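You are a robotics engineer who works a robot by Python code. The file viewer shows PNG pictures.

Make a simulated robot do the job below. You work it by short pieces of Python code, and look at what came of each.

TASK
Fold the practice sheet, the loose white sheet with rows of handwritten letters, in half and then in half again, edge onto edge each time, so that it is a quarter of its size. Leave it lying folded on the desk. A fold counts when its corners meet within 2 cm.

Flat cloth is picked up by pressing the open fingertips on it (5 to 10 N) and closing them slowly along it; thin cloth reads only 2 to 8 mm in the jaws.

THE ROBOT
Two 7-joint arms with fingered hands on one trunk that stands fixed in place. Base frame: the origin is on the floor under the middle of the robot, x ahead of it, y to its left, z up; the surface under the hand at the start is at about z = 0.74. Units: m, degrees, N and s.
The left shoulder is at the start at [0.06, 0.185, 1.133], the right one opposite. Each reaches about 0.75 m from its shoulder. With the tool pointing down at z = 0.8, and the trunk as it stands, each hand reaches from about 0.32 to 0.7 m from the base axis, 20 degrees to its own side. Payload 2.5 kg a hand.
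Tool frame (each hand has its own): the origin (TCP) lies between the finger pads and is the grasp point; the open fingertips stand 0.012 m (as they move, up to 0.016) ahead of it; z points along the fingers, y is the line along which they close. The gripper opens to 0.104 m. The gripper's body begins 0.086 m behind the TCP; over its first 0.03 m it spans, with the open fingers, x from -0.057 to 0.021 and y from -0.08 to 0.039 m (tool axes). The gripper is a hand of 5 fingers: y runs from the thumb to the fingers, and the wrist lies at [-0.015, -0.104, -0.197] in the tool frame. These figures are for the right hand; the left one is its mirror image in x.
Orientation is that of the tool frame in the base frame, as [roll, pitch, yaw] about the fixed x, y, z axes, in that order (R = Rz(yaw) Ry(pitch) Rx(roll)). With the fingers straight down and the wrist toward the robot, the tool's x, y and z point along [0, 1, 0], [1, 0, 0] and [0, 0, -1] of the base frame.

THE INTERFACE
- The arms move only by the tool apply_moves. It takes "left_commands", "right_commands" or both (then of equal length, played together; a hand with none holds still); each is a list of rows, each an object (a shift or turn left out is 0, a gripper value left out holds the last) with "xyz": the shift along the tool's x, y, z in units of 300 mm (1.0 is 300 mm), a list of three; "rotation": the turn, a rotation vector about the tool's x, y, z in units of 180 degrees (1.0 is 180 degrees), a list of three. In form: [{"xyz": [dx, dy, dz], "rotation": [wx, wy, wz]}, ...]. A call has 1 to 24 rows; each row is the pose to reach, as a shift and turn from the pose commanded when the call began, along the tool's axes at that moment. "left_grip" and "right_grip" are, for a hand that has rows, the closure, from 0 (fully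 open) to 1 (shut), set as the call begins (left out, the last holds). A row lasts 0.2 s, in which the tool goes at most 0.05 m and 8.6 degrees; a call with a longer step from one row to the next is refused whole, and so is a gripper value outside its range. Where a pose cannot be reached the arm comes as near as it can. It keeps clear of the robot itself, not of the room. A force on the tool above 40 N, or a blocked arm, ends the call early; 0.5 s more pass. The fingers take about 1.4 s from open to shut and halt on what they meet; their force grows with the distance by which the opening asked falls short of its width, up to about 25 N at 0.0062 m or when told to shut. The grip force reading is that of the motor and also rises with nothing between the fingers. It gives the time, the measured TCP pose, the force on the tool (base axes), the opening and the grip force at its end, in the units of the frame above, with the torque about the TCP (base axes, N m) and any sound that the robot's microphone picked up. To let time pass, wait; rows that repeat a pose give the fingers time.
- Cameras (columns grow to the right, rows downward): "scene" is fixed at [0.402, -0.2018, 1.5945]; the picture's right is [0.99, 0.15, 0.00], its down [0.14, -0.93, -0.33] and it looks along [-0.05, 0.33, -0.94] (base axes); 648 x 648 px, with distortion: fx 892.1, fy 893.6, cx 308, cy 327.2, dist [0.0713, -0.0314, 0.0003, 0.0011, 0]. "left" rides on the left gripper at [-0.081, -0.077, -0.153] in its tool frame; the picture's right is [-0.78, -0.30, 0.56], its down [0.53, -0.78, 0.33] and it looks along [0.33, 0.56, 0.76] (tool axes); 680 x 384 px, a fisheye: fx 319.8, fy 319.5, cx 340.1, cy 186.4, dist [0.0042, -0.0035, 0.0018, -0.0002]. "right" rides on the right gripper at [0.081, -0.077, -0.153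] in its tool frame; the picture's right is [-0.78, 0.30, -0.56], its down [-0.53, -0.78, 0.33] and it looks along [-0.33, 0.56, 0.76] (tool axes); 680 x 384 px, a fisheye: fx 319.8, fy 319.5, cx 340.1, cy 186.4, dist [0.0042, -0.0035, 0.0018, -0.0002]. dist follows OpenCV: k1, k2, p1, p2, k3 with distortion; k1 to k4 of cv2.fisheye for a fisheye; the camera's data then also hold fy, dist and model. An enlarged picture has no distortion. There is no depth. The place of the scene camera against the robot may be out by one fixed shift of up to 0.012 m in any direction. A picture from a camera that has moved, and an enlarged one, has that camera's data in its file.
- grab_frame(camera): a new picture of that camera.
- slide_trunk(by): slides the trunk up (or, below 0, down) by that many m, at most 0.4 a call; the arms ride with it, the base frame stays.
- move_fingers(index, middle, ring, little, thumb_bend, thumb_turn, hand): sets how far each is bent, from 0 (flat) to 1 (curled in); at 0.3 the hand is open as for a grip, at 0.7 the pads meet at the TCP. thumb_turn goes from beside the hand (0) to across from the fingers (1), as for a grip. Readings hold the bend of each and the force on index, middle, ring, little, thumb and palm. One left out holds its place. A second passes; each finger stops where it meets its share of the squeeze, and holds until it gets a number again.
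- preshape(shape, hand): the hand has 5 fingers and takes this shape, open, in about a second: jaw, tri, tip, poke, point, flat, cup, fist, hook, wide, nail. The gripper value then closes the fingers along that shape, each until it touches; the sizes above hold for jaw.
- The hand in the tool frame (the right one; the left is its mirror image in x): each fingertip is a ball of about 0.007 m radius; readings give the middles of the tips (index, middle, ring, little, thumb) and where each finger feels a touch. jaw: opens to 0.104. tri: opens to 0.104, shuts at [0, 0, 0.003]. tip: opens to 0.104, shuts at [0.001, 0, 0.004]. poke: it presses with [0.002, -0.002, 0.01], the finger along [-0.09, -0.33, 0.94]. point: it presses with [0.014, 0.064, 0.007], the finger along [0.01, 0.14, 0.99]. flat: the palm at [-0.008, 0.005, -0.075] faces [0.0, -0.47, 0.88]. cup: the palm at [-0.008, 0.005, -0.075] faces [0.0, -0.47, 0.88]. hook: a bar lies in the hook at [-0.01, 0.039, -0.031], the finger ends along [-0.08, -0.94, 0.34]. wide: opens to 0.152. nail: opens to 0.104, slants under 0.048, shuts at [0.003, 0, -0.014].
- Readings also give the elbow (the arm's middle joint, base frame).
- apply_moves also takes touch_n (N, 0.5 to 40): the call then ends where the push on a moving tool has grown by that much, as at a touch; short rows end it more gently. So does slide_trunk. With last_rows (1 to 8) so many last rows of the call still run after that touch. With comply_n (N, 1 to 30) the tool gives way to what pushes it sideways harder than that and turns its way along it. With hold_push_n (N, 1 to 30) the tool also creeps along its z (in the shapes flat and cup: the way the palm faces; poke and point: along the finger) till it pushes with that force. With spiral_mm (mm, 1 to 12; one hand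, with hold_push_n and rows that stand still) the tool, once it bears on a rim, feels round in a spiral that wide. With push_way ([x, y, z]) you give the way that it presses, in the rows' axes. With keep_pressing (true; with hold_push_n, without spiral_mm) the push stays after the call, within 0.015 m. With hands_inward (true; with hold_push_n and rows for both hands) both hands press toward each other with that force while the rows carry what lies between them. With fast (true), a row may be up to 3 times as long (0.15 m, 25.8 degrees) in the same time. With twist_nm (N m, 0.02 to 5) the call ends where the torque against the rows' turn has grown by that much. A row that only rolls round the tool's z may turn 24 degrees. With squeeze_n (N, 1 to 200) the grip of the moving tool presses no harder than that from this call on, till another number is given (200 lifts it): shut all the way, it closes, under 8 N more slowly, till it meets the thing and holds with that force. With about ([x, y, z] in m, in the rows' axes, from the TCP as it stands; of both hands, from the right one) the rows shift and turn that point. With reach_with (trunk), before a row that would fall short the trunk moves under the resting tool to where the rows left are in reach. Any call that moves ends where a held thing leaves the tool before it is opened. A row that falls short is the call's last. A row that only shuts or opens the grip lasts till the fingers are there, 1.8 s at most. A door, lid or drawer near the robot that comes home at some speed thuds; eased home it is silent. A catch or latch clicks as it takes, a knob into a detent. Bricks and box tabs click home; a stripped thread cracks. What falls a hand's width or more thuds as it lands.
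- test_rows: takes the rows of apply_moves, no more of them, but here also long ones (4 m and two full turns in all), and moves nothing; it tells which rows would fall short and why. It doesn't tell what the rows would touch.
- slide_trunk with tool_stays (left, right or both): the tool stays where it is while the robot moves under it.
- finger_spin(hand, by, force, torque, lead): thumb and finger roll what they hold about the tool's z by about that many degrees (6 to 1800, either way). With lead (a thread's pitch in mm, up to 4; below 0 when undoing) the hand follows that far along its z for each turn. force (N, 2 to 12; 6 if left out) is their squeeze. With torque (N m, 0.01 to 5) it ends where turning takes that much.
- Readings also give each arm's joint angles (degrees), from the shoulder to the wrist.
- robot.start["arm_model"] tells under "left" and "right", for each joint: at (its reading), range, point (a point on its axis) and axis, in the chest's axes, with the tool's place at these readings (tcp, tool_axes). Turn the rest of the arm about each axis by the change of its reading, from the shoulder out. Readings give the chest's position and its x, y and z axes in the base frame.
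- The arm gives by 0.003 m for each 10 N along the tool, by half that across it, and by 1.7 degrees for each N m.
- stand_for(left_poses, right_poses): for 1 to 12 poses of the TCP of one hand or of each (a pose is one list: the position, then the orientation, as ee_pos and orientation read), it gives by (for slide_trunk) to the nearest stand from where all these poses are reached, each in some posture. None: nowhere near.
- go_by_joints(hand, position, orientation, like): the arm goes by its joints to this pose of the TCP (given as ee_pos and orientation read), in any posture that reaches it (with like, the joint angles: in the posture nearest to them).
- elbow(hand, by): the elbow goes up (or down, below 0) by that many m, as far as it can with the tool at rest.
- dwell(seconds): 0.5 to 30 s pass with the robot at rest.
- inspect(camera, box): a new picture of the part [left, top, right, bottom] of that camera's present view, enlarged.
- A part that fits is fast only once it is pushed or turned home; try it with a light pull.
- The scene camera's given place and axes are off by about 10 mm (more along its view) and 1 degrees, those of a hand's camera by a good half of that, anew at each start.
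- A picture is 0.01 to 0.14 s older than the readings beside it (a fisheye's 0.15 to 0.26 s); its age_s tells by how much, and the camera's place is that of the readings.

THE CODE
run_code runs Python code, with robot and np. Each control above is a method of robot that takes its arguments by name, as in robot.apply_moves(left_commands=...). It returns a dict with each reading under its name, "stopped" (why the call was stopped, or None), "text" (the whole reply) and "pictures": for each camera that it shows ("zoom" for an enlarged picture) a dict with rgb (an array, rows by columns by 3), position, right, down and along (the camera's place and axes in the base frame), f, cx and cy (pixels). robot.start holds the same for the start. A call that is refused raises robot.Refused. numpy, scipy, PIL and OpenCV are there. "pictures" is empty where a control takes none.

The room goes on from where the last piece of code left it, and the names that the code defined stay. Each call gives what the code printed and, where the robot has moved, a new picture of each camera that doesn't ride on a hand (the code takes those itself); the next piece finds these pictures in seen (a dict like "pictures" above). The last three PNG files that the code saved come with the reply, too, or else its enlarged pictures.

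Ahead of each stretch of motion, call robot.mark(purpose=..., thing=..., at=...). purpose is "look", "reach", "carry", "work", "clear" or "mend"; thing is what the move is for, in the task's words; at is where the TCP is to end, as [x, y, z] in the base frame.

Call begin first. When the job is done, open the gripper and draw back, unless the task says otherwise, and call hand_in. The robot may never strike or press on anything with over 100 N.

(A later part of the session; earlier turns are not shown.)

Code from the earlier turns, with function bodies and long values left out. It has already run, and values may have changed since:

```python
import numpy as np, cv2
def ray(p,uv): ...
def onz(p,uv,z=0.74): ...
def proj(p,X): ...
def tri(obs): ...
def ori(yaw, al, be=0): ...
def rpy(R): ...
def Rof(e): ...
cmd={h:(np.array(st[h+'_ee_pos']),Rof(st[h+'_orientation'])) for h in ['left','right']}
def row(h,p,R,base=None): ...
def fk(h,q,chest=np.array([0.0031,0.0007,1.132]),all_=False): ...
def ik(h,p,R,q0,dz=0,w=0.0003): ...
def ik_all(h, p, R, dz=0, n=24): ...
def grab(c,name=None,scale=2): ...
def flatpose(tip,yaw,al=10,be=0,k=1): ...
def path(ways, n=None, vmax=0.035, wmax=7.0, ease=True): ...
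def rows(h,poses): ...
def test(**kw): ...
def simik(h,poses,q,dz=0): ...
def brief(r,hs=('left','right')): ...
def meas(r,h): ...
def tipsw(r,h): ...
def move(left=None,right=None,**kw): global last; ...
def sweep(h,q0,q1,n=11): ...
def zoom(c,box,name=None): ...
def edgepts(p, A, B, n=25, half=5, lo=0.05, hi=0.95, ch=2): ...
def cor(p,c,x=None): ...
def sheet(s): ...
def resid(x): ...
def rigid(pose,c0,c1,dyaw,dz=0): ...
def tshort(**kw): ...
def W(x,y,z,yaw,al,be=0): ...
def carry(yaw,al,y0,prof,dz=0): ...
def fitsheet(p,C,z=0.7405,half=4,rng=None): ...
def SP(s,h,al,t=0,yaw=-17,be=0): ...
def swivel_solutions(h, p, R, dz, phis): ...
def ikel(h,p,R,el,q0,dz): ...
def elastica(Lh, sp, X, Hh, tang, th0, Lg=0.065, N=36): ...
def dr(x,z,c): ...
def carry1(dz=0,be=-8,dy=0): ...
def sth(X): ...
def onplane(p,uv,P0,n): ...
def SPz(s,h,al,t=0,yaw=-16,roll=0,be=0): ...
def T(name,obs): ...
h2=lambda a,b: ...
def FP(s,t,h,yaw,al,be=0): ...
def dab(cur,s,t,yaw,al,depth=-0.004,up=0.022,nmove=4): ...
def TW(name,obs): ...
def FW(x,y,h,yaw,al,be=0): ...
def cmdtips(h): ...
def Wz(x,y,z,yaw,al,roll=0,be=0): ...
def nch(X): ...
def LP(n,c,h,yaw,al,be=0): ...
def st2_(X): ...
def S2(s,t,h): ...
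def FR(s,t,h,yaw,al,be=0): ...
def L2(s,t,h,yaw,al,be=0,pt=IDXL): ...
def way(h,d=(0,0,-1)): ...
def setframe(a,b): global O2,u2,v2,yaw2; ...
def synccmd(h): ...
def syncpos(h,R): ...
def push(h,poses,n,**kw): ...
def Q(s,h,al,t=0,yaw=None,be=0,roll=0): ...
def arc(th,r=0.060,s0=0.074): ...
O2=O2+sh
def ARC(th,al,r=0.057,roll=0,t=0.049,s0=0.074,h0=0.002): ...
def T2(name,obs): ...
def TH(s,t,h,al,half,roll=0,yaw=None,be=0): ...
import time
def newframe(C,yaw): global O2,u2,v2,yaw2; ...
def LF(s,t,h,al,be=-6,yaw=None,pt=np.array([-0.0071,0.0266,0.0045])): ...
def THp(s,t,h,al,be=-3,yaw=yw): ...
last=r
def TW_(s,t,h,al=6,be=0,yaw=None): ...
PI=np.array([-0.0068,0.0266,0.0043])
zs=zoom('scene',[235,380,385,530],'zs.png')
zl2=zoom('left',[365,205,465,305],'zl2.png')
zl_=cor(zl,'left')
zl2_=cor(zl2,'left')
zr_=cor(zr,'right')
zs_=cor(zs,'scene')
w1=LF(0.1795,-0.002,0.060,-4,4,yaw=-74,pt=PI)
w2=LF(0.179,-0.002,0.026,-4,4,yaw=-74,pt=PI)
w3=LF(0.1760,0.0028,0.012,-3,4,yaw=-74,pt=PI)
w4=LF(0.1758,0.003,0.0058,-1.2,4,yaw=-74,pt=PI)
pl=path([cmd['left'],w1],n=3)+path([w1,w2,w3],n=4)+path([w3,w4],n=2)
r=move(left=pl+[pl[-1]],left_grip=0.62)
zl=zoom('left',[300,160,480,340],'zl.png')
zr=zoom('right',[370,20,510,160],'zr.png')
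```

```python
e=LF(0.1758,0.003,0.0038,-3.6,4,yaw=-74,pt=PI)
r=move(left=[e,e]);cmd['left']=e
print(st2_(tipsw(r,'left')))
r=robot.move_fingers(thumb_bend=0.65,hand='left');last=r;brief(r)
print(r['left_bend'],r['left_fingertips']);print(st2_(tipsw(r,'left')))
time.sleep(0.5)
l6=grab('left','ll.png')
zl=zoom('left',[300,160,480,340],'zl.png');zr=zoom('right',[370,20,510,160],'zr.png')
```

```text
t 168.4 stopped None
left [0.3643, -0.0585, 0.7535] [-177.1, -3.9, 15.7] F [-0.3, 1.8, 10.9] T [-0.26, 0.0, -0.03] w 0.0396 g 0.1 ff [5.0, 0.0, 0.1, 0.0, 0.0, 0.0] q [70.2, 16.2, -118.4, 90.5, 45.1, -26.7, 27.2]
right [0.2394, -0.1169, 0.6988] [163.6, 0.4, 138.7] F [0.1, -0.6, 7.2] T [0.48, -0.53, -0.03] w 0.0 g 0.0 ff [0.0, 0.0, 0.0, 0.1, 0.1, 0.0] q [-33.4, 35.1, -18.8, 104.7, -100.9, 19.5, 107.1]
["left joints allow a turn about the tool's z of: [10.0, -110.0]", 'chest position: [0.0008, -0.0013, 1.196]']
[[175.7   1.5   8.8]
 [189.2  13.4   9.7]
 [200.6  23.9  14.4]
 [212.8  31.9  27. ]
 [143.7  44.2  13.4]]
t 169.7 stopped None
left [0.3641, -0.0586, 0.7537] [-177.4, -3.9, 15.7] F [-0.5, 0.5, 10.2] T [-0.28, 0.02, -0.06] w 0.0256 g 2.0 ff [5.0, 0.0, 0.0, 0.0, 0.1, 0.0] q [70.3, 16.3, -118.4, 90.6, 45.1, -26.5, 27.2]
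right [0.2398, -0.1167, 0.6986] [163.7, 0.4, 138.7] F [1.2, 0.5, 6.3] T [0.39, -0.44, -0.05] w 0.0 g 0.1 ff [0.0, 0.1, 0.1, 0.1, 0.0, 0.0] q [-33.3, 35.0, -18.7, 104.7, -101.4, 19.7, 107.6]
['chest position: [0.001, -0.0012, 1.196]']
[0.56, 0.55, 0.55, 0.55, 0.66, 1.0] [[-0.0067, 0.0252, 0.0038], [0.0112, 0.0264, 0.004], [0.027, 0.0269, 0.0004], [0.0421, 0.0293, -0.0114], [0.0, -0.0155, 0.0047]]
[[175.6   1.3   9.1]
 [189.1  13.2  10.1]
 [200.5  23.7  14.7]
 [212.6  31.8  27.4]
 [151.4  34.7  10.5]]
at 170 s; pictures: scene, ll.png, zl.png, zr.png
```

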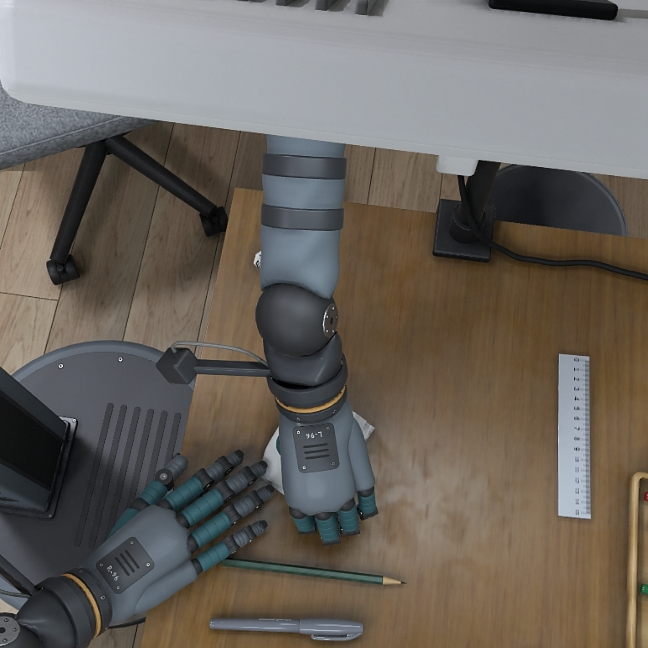

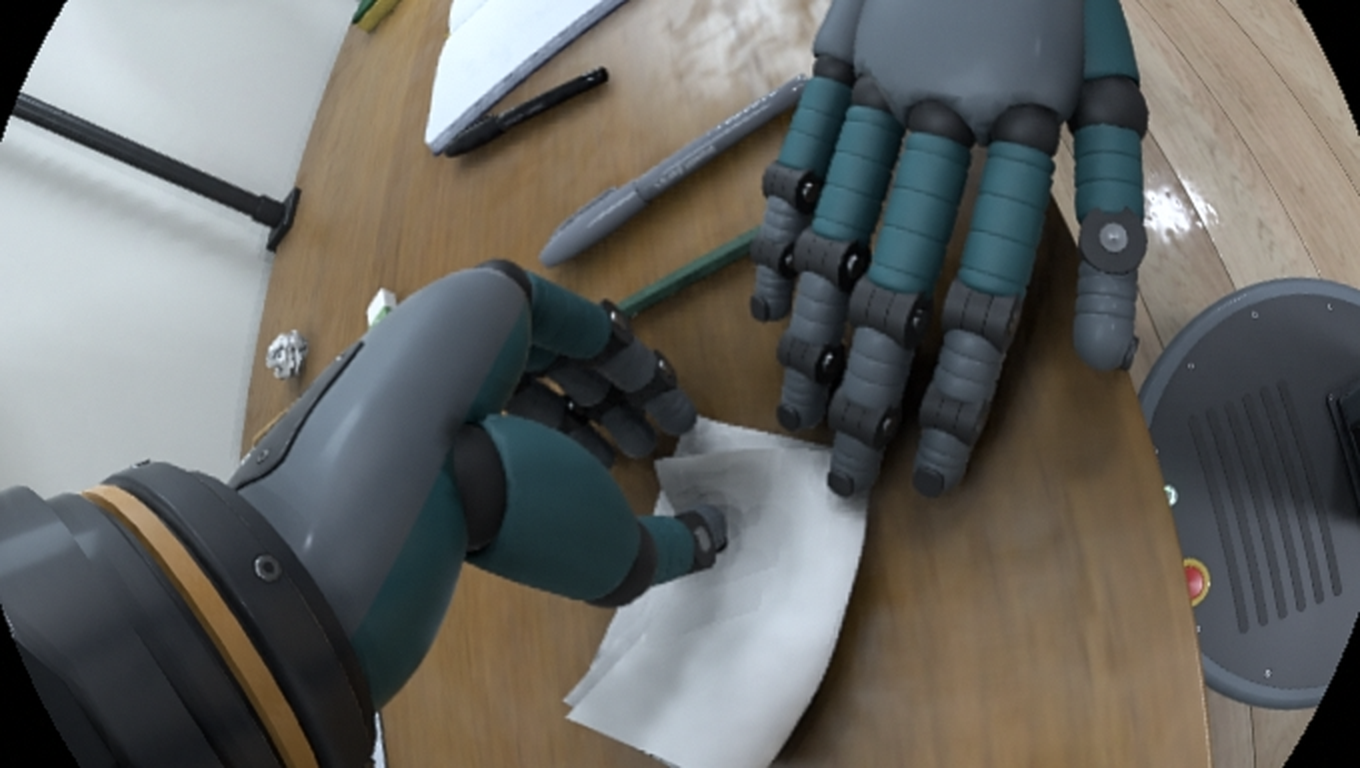

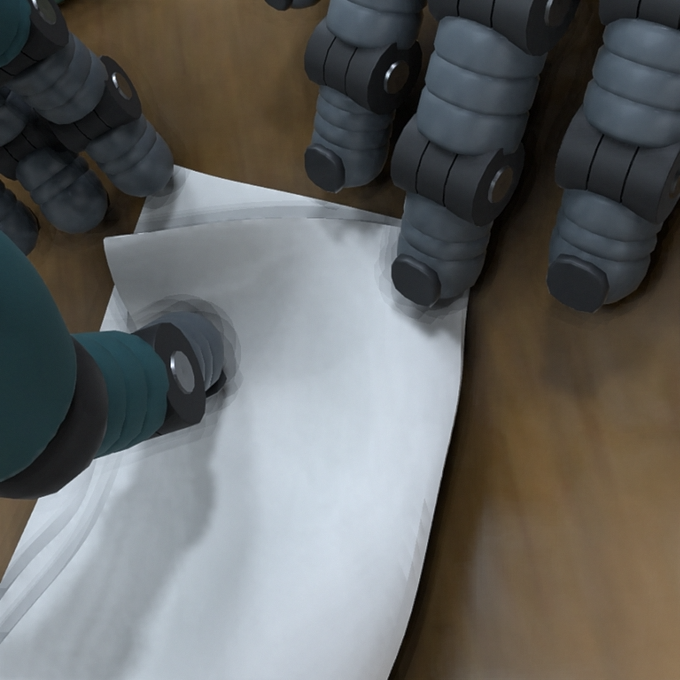

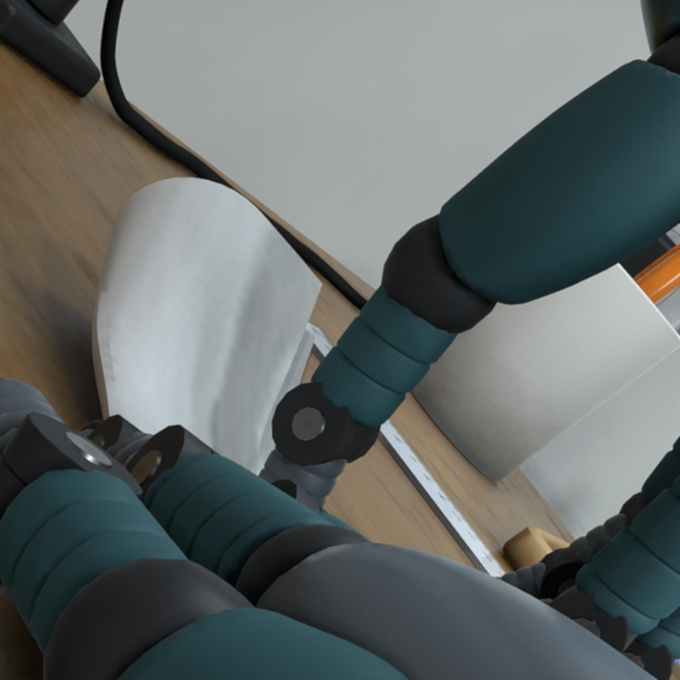

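```python
def split(r):
    P,R=meas(r,'left');X=tipsw(r,'left');F=np.array(r['left_wrist_force']);T=np.array(r['left_wrist_torque'])
    a=X[0]-P-[0,0,0.008];b=X[4]-P-[0,0,0.008];d=(a-b);d[2]=0;L=np.linalg.norm(d);d/=L;n=np.cross(d,[0,0,1.])
    Fi=(T-np.cross(b,F))@n/L;return round(Fi,1),round(F[2]-Fi,1)
print(split(last))
r=robot.move_fingers(thumb_bend=0.53,hand='left');last=r;print(split(r),st2_(tipsw(r,'left'))[[0,4]].tolist())
e=LF(0.1758,0.003,0.0043,-1.0,4,yaw=-74,pt=PI)
r=move(left=[e,e,e]);cmd['left']=e
print(split(r),st2_(tipsw(r,'left'))[[0,4]].tolist())
time.sleep(0.3)
zl=zoom('left',[300,160,480,340],'zl.png')
```

```text
(np.float64(10.7), np.float64(-0.5))
(np.float64(9.5), np.float64(0.9)) [[176.0, 1.7, 9.4], [142.6, 45.0, 12.6]]
t 171.3 stopped None
left [0.3638, -0.0583, 0.7531] [-179.3, -3.6, 15.7] F [-0.6, -0.7, 7.1] T [-0.11, 0.04, -0.04] w 0.0395 g 1.6 ff [2.7, 0.0, 0.0, 0.1, 0.0, 0.0] q [69.0, 17.9, -117.7, 90.8, 43.3, -24.4, 27.2]
right [0.238, -0.1172, 0.6988] [163.6, 0.4, 138.7] F [0.2, -1.2, 7.5] T [0.49, -0.52, -0.01] w 0.0 g 0.1 ff [0.1, 0.0, 0.0, 0.1, 0.0, 0.0] q [-33.4, 35.1, -18.8, 104.7, -100.9, 19.5, 107.2]
["left joints allow a turn about the tool's z of: [10.0, -110.0]", 'chest position: [0.0009, -0.0017, 1.196]']
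(np.float64(5.6), np.float64(1.5)) [[175.6, 2.1, 10.2], [142.1, 45.5, 11.5]]
at 171 s; pictures: scene, zl.png
```

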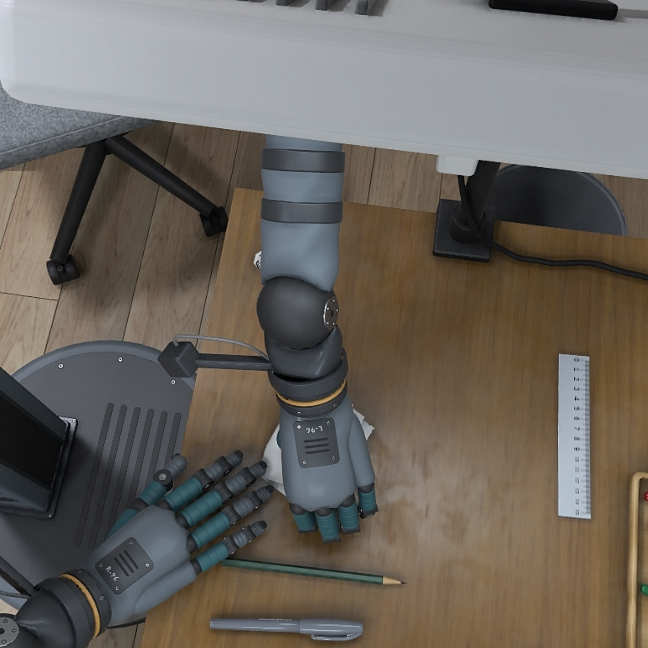

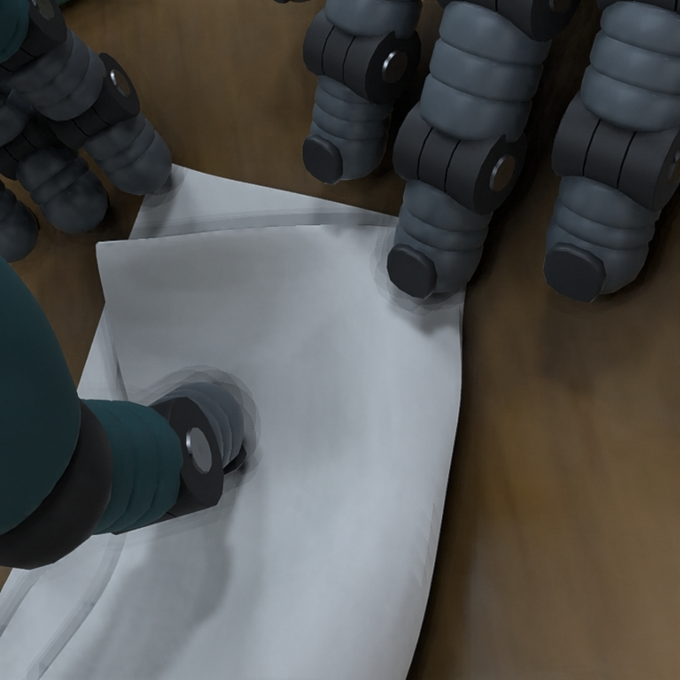

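```python
e=LF(0.1758,0.003,0.0030,0.3,4,yaw=-74,pt=PI)
r=move(left=[e,e,e]);cmd['left']=e
fi,ft=split(r);print(fi,ft,st2_(tipsw(r,'left'))[[0,4]].tolist())
if fi>2.5 and ft>3:
    r=robot.move_fingers(thumb_bend=0.65,hand='left');last=r;brief(r)
    print(split(r),r['left_bend'],r['left_fingertips']);print(st2_(tipsw(r,'left')))
time.sleep(0.5)
l6=grab('left','ll.png')
zl=zoom('left',[300,160,480,340],'zl.png');zr=zoom('right',[370,20,510,160],'zr.png')
```

```text
t 172.1 stopped None
left [0.3633, -0.0584, 0.7528] [179.6, -3.9, 15.8] F [-0.5, -0.2, 13.6] T [0.17, 0.09, 0.03] w 0.0399 g 1.2 ff [1.6, 0.1, 0.0, 0.0, 0.0, 0.0] q [67.8, 18.8, -116.7, 91.1, 41.0, -24.0, 27.6]
right [0.2389, -0.1156, 0.6984] [163.6, 0.4, 138.9] F [0.4, 0.3, 5.8] T [0.39, -0.45, -0.03] w 0.0 g 0.1 ff [0.0, 0.0, 0.1, 0.0, 0.0, 0.0] q [-33.2, 35.0, -18.8, 104.5, -101.2, 19.7, 107.4]
["left joints allow a turn about the tool's z of: [10.0, -110.0]", 'chest position: [0.0007, -0.0012, 1.1961]']
3.9 9.7 [[175.7, 0.5, 8.7], [141.7, 45.1, 10.6]]
t 173.1 stopped None
left [0.3637, -0.0568, 0.7534] [-179.8, -4.0, 15.7] F [-2.5, 4.1, 15.8] T [0.42, 0.11, 0.02] w 0.0382 g 0.0 ff [0.1, 0.0, 0.1, 0.0, 0.1, 0.0] q [68.2, 18.8, -117.0, 91.5, 41.4, -24.6, 27.6]
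right [0.2385, -0.1158, 0.6987] [163.6, 0.5, 138.6] F [-0.1, -1.1, 6.3] T [0.48, -0.5, -0.08] w 0.0 g 0.0 ff [0.0, 0.0, 0.0, 0.0, 0.0, 0.0] q [-33.3, 35.0, -18.8, 104.5, -100.8, 19.5, 107.0]
['chest position: [-0.0001, -0.001, 1.1957]']
(np.float64(0.4), np.float64(15.4)) [0.54, 0.55, 0.55, 0.55, 0.6, 1.0] [[-0.006, 0.0282, 0.0042], [0.0112, 0.0264, 0.004], [0.027, 0.0269, 0.0004], [0.0421, 0.0293, -0.0114], [0.0007, -0.0254, 0.0037]]
[[177.1   0.9   9.5]
 [187.9  14.3  10.9]
 [199.2  25.   15.6]
 [211.   33.4  28.4]
 [143.8  43.4  10.6]]
at 173 s; pictures: scene, ll.png, zl.png, zr.png
```

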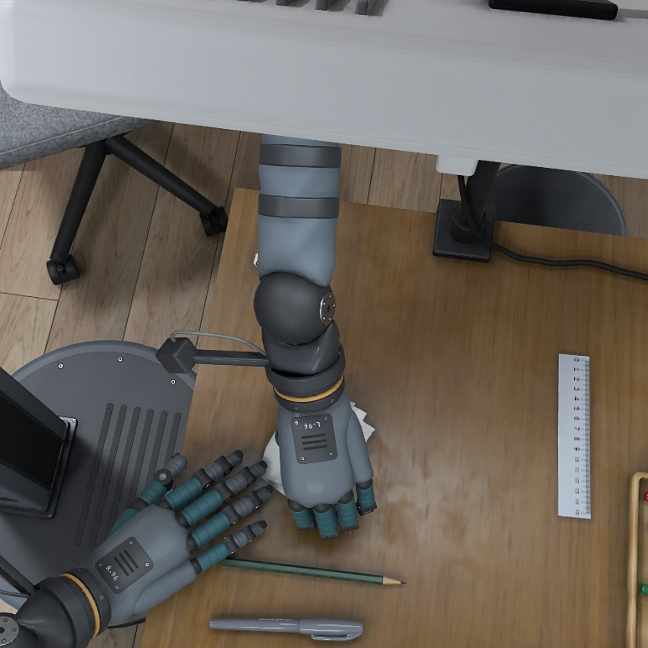

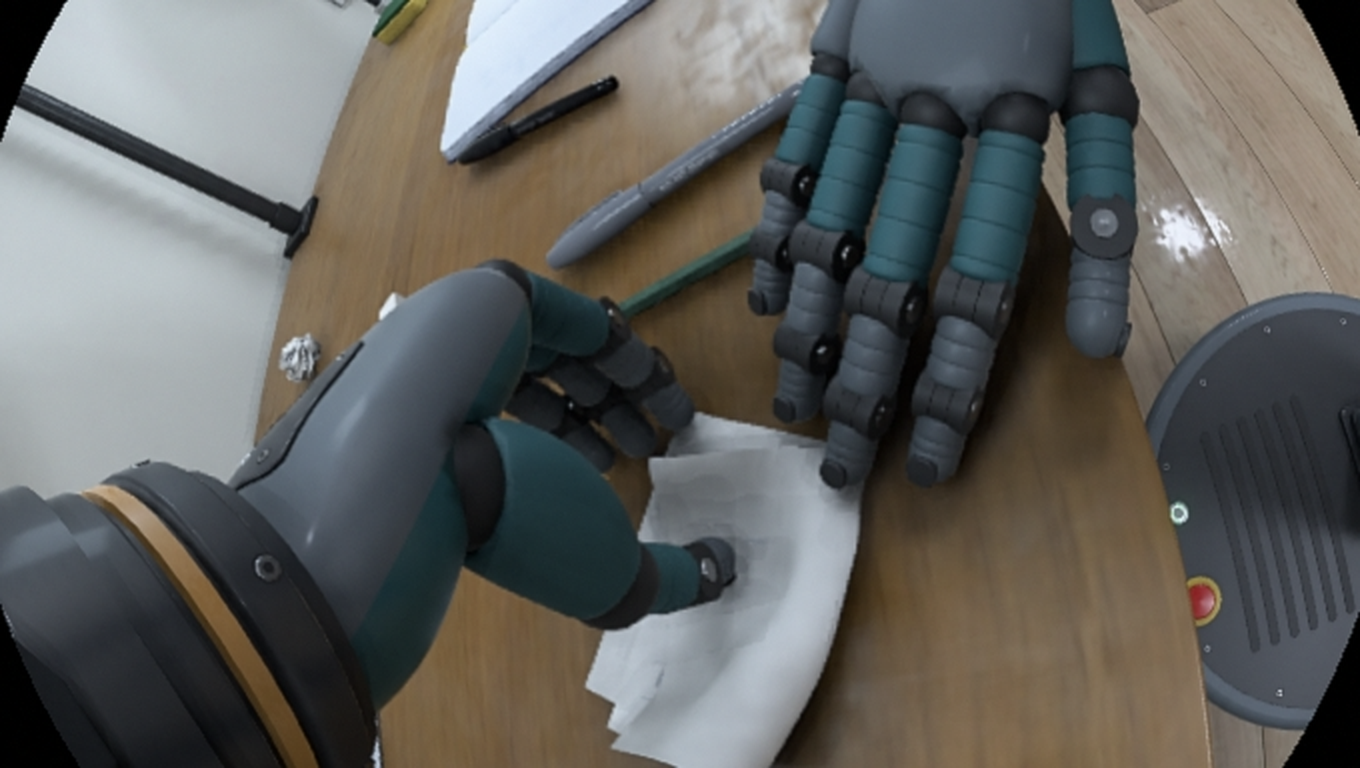

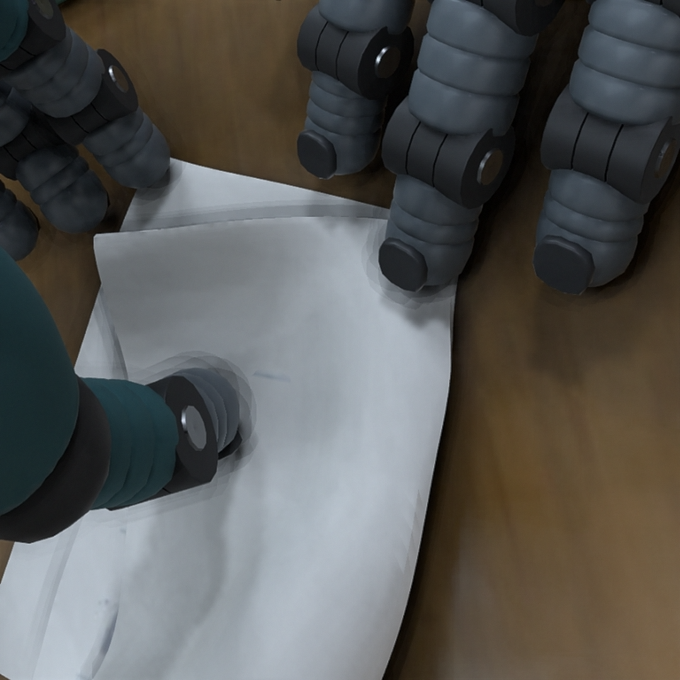

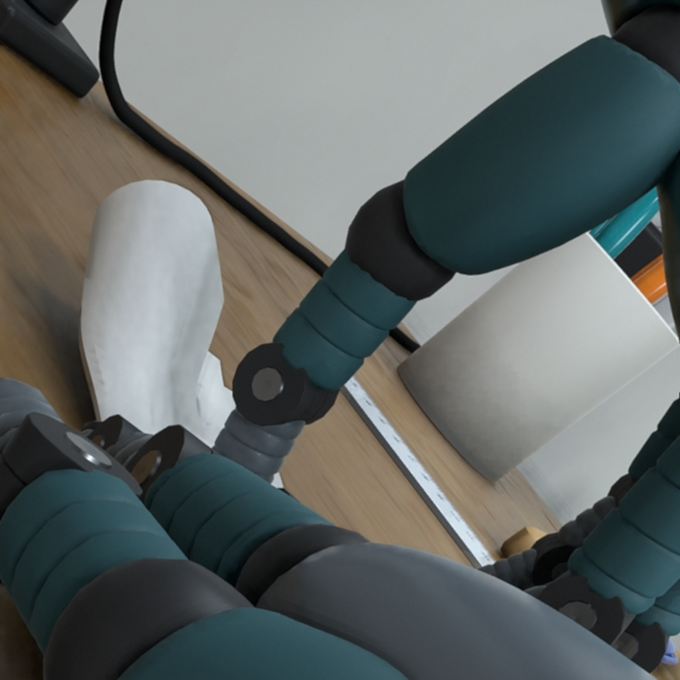

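```python
e=LF(0.1758,0.003,0.0030,-0.9,4,yaw=-74,pt=PI)
r=move(left=[e,e,e,e]);cmd['left']=e
print(split(r),r['left_bend'],r['left_fingertips'][4],st2_(tipsw(r,'left'))[[0,4]].tolist())
time.sleep(0.4)
zl=zoom('left',[300,160,480,340],'zl.png')
```

```text
t 174.1 stopped None
left [0.3638, -0.0557, 0.7527] [-179.2, -4.0, 15.6] F [-3.1, 4.3, 15.2] T [0.32, 0.12, 0.02] w 0.0357 g 0.4 ff [1.2, 0.1, 0.1, 0.0, 0.1, 0.0] q [68.8, 18.3, -117.4, 91.3, 42.3, -25.1, 27.4]
right [0.239, -0.1153, 0.6987] [163.7, 0.5, 138.7] F [2.3, 0.8, 6.9] T [0.42, -0.42, -0.06] w 0.0 g 0.0 ff [0.1, 0.0, 0.1, 0.0, 0.0, 0.0] q [-33.2, 34.9, -18.8, 104.5, -101.1, 19.6, 107.4]
["left joints allow a turn about the tool's z of: [10.0, -110.0]", 'chest position: [0.0002, -0.0007, 1.1957]']
(np.float64(1.1), np.float64(14.1)) [0.54, 0.55, 0.55, 0.55, 0.62, 1.0] [0.0003, -0.0221, 0.0044] [[176.6, 1.9, 8.5], [145.4, 41.9, 9.4]]
at 174 s; pictures: scene, zl.png
```

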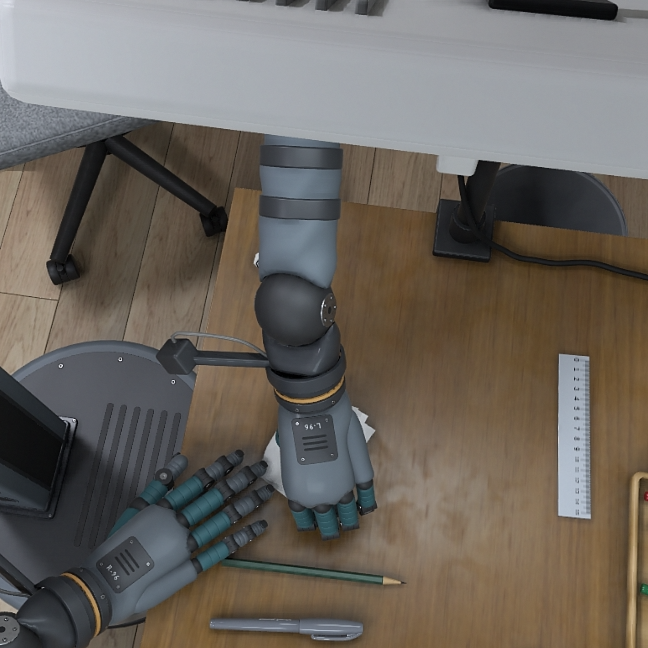

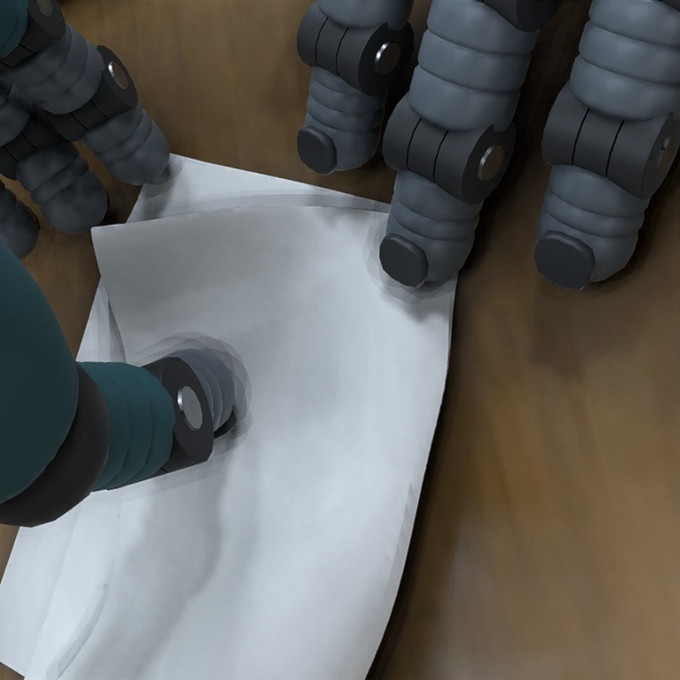

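```python
e=LF(0.1758,0.003,0.0030,-2.3,4,yaw=-74,pt=PI)
r=move(left=[e,e,e,e]);cmd['left']=e
print(split(r),r['left_bend'],r['left_fingertips'][4],st2_(tipsw(r,'left'))[[0,4]].tolist())
time.sleep(0.4)
zl=zoom('left',[300,160,480,340],'zl.png');l6=grab('left','ll.png')
```

```text
t 175.3 stopped None
left [0.3632, -0.0593, 0.7532] [-178.5, -3.8, 15.9] F [-1.9, 1.0, 11.3] T [-0.25, 0.04, -0.04] w 0.0268 g 2.3 ff [4.9, 0.0, 0.0, 0.0, 0.0, 0.1] q [69.0, 17.4, -117.4, 90.9, 43.1, -25.9, 27.5]
right [0.2388, -0.116, 0.6989] [163.6, 0.4, 138.6] F [-0.6, -1.2, 7.5] T [0.51, -0.5, -0.07] w 0.0 g 0.1 ff [0.1, 0.0, 0.1, 0.1, 0.0, 0.1] q [-33.3, 35.1, -18.8, 104.6, -100.6, 19.5, 106.9]
["left joints allow a turn about the tool's z of: [10.0, -110.0]", 'chest position: [-0.0001, -0.0004, 1.1966]']
(np.float64(10.5), np.float64(0.8)) [0.56, 0.55, 0.55, 0.55, 0.64, 1.0] [0.0005, -0.0154, 0.0029] [[175.5, 0.6, 9.3], [151.4, 33.7, 11.5]]
at 175 s; pictures: scene, zl.png, ll.png
```

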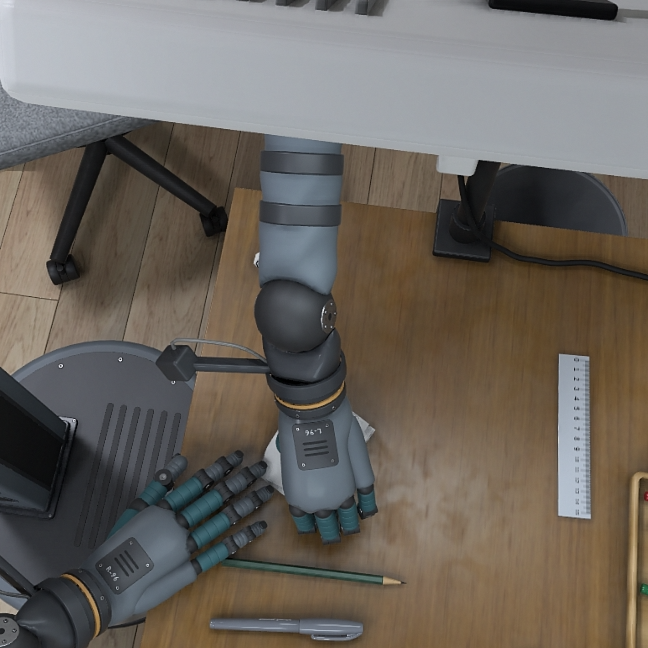

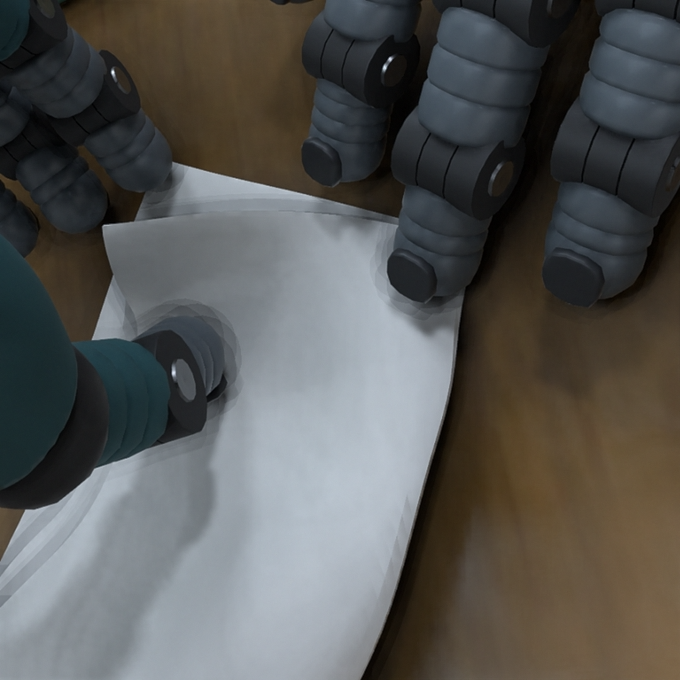

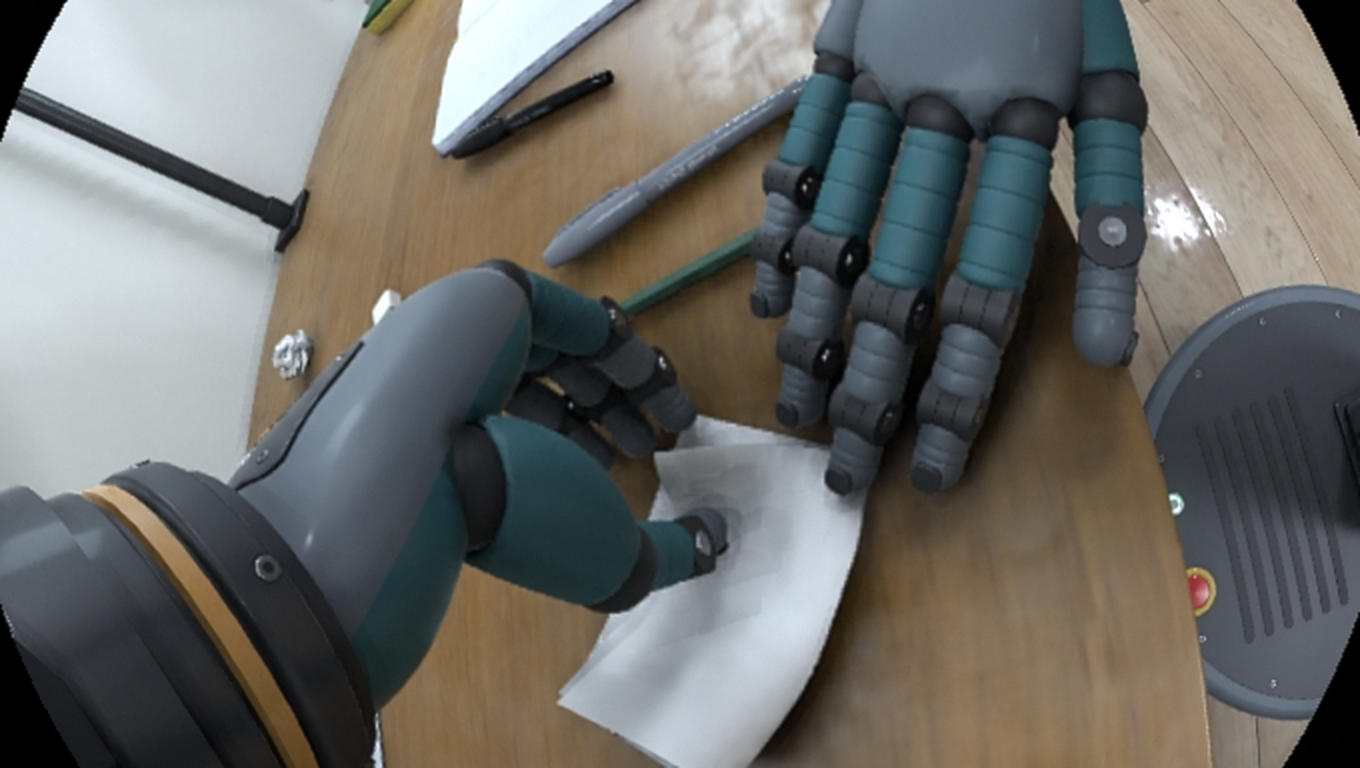

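```python
zl2=zoom('left',[265,265,385,384],'zl2.png');zs=zoom('scene',[330,390,400,460],'zs.png');zr=zoom('right',[370,20,510,160],'zr.png')
```

```text
at 175 s; pictures: zl2.png, zs.png, zr.png
```

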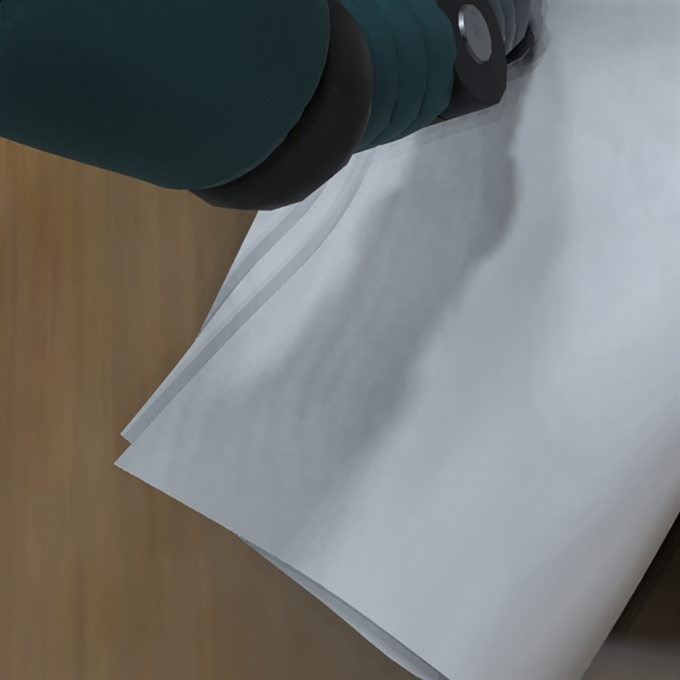

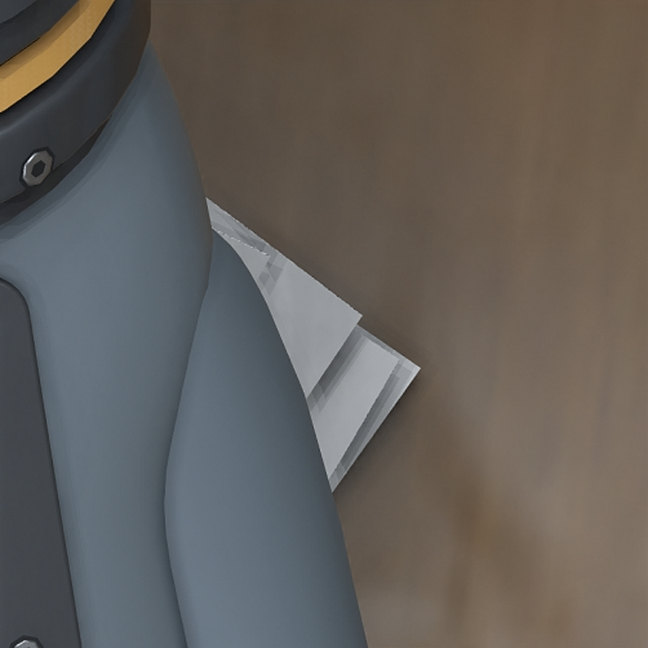

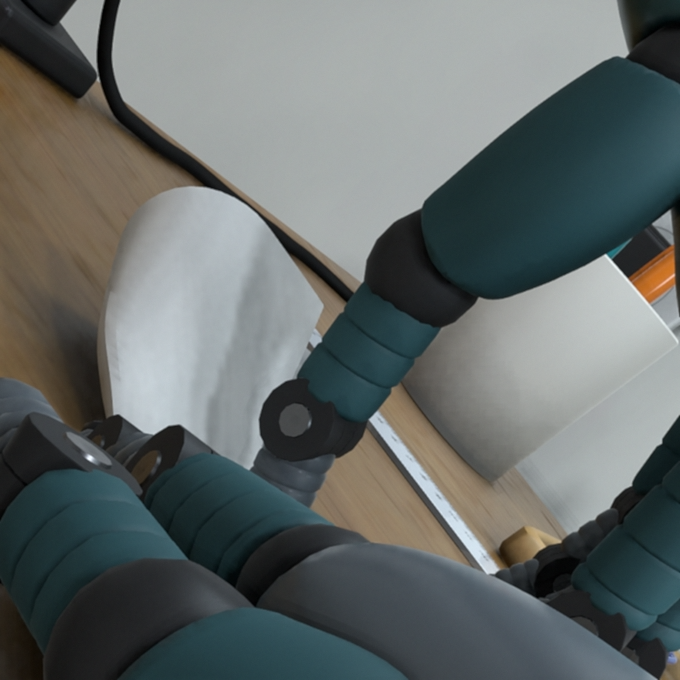

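```python
zl2_,zs_,zr_,zl_=cor(zl2,'left'),cor(zs,'scene'),cor(zr,'right'),cor(zl,'left')
T2('L4',[(zl2_,(114,464)),(zs_,(268,255)),(zr_,(324,309))]);T2('L3',[(zl2_,(121,434)),(zs_,(362,316))])
print(st2_(onz(zs_,(420,368),O2[2]+0.001)),st2_(onz(zs_,(398,355),O2[2]+0.004)))
for hh in (0.02,0.03,0.04): print(st2_(onz(zl_,(103,225),O2[2]+hh)))
print('right edge top',[st2_(onz(zl_,uv,O2[2]+hh))[0].tolist() for uv,hh in [((385,222),.003),((320,212),.007),((250,211),.014)]])
print('right edge low',[st2_(onz(zl_,uv,O2[2]+hh))[0].tolist() for uv,hh in [((385,214),.002),((300,193),.002),((173,162),.002)]])
print('hinge',[st2_(onz(zl_,uv,O2[2]+hh))[0].tolist() for uv,hh in [((462,300),.002),((453,380),.004),((425,475),.006),((400,570),.010),((365,675),.016)]])
print('far edges',[st2_(onz(zl_,uv,O2[2]+hh))[0].tolist() for uv,hh in [((95,335),.003),((22,515),.003),((122,325),.007),((105,470),.008),((60,545),.012)]])
```

```text
L4 [161.7  95.6  38.8] [0.4 0.6 0.8]
L3 [171.5  99.1  27.9] [0.3 0.3]
[[176.5 104.9   1. ]] [[174.2 103.9   4. ]]
[[170.7  15.7  20. ]]
[[162.1  15.3  30. ]]
[[153.4  15.   40. ]]
right edge top [[124.2, -0.0, 3.0], [134.6, 1.6, 7.0], [144.1, 5.1, 14.0]]
right edge low [[125.1, -1.5, 2.0], [142.7, -1.1, 2.0], [173.4, -0.5, 2.0]]
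hinge [[107.8, 8.8, 2.0], [104.9, 21.3, 4.0], [104.4, 36.4, 6.0], [102.6, 50.1, 10.0], [101.1, 64.0, 16.0]]
far edges [[178.4, 37.7, 3.0], [182.4, 76.3, 3.0], [169.4, 33.2, 7.0], [162.1, 58.9, 8.0], [163.9, 73.6, 12.0]]
at 175 s; pictures: none, as the robot has not moved
```

```python
P0,R0_=cmd['left'];fw=R0_[:,1].copy();fw[2]=0;fw/=np.linalg.norm(fw)
PI3=np.array([-0.0062,0.0434,0.0040]);TG3=np.array([PI3,[0.011,0.0434,0.004],[0.0276,0.044,0],[0.043,0.043,-0.015],[0,-0.0444,0.003]])
w1=(P0+fw*0.003+[0,0,0.016],R0_);w2=(P0+fw*0.006+[0,0,0.070],ori(-68,-5,3))
pl=path([cmd['left'],w1,w2],n=5)
robot.mark(purpose='mend',thing='practice sheet',at=list(map(float,w2[0])))
r=move(left=pl)
if r['stopped']:
    syncpos('left',meas(r,'left')[1]);r=move(left=path([cmd['left'],w2],n=3))
eh=LF(0.205,0.079,0.075,-16,-1,yaw=-30,pt=PI3)
pl=path([cmd['left'],((w2[0]+eh[0])/2+[0,0,0.018],ori(-50,-10,1)),eh],n=9)
print(tshort(left=pl+[LF(0.1745,0.079,0.006,-16,-1,yaw=-30,pt=PI3)]))
for P,R in pl: print(st2_(P+TG3@R.T)[[0,2,4]].tolist())
time.sleep(0.3)
zr=zoom('right',[370,10,510,150],'zr.png');l6=grab('left','ll.png')
```

```text
t 176.4 stopped stopped in row 4 (left hand): the held thing left the tool; the commanded pose is now the measured one
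left [0.3655, -0.0601, 0.7738] [-177.0, -3.6, 16.6] F [0.6, 0.6, -0.3] T [0.01, 0.02, 0.01] w 0.0275 g 0.0 ff [0.1, 0.0, 0.0, 0.0, 0.0, 0.0] q [73.5, 17.1, -118.1, 94.6, 46.2, -29.0, 29.5]
right [0.2394, -0.1173, 0.6983] [163.7, 0.4, 138.9] F [-0.2, 0.0, 6.3] T [0.45, -0.45, 0.0] w 0.0 g 0.0 ff [0.1, 0.0, 0.0, 0.0, 0.1, 0.1] q [-33.6, 35.2, -18.7, 105.0, -101.3, 19.6, 107.5]
["left joints allow a turn about the tool's z of: [10.0, -110.0]", 'chest position: [0.0015, -0.0008, 1.1958]', 'stopped in row 4 (left hand): the held thing left the tool; the commanded pose is now the measured one']
t 177.6 stopped None
left [0.3653, -0.0627, 0.817] [-175.3, -3.0, 21.9] F [0.5, -0.6, 0.2] T [0.0, 0.01, 0.02] w 0.0275 g 0.0 ff [0.0, 0.0, 0.0, 0.1, 0.0, 0.1] q [77.9, 18.2, -113.8, 101.6, 49.0, -38.8, 35.3]
right [0.2386, -0.1174, 0.6978] [163.8, 0.4, 139.0] F [0.2, 0.8, 6.8] T [0.42, -0.47, 0.05] w 0.0 g 0.0 ff [0.1, 0.0, 0.0, 0.0, 0.0, 0.0] q [-33.5, 35.1, -18.8, 104.7, -101.3, 19.6, 107.3]
["left joints allow a turn about the tool's z of: [10.0, -120.0]", 'chest position: [0.0015, -0.0006, 1.1958]']
every row is in reach
[[197.2, -1.5, 77.2], [217.4, 25.4, 82.6], [129.3, 53.5, 87.4]]
[[198.8, 8.0, 83.7], [217.2, 36.1, 88.8], [127.5, 58.1, 95.5]]
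[[200.5, 18.6, 88.9], [216.7, 48.1, 93.7], [125.7, 62.9, 102.6]]
[[202.0, 30.0, 91.3], [215.8, 60.8, 95.8], [124.1, 67.8, 107.0]]
[[203.2, 41.5, 90.3], [214.4, 73.4, 94.5], [122.7, 72.5, 108.1]]
[[204.1, 52.6, 88.3], [212.7, 85.3, 92.1], [121.8, 76.8, 108.1]]
[[204.6, 62.8, 84.9], [210.7, 96.1, 88.4], [121.2, 80.6, 106.7]]
[[204.9, 71.7, 80.3], [208.8, 105.3, 83.6], [121.0, 83.8, 103.9]]
[[205.0, 79.0, 75.0], [207.0, 112.8, 78.1], [120.9, 86.4, 100.1]]
at 178 s; pictures: scene, zr.png, ll.png
```

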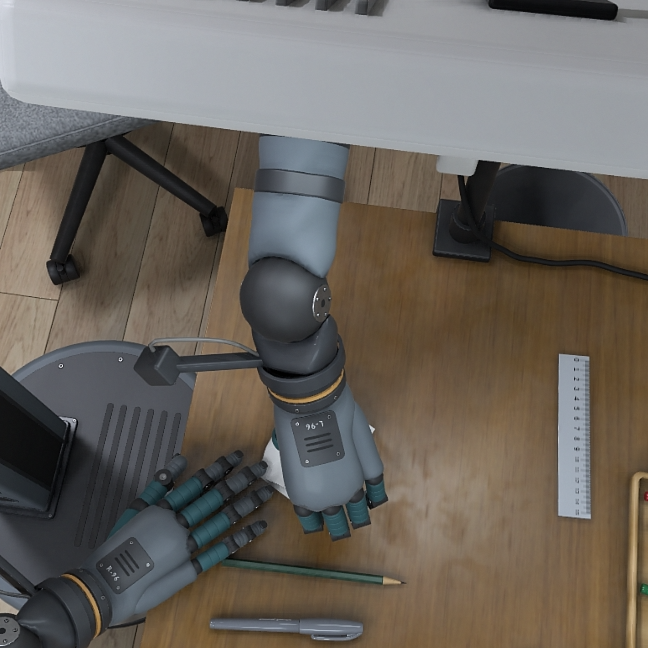

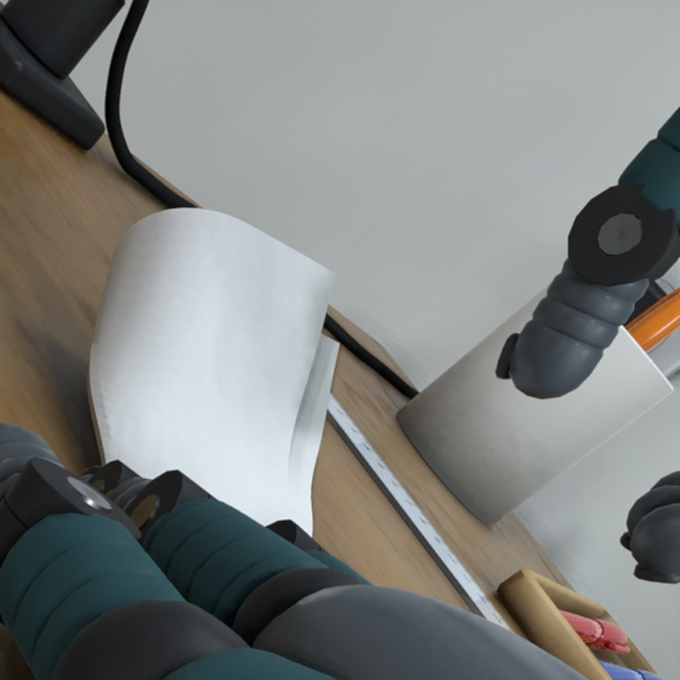

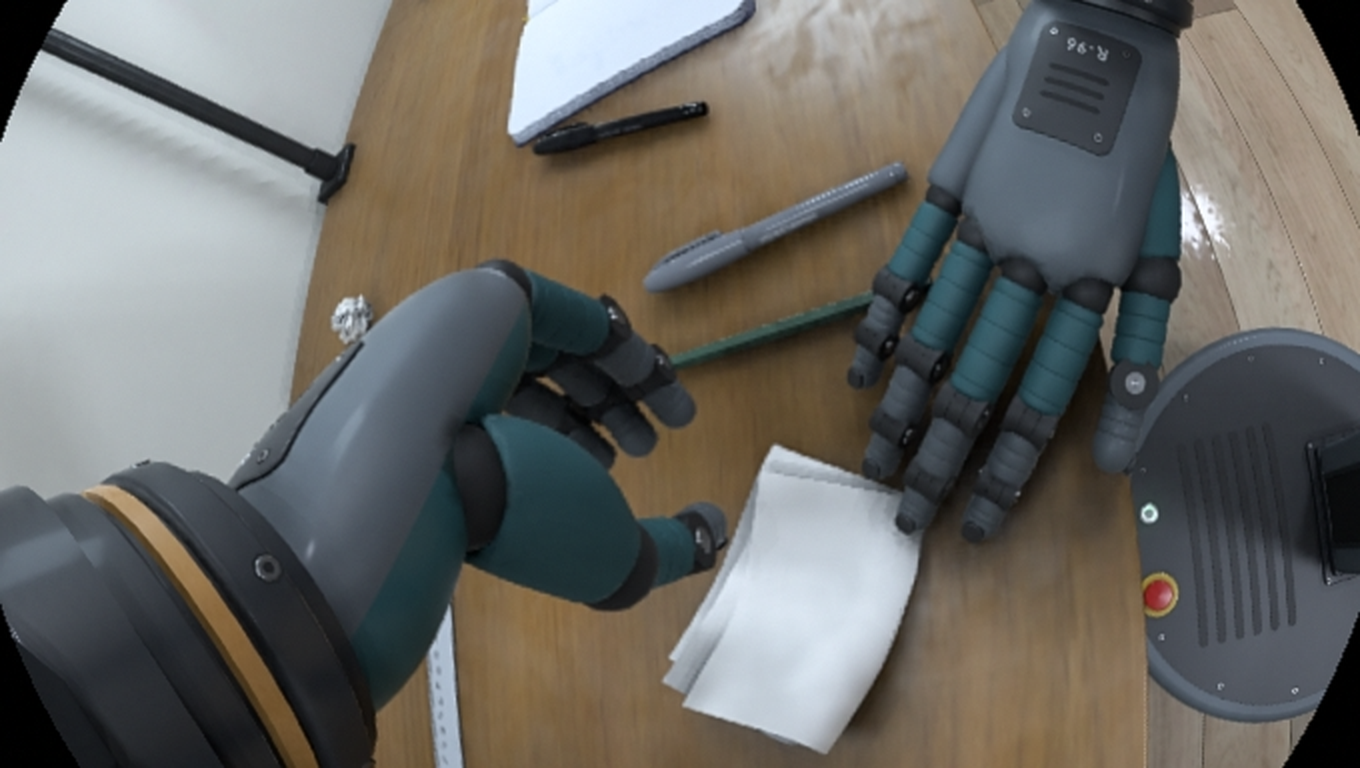

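```python
zl=zoom('left',[315,212,485,382],'zl.png');zl_,zr_=cor(zl,'left'),cor(zr,'right');zs=zoom('scene',[330,390,400,460],'zs.png');zs_=cor(zs,'scene')
```

```text
at 178 s; pictures: zl.png, zs.png
```

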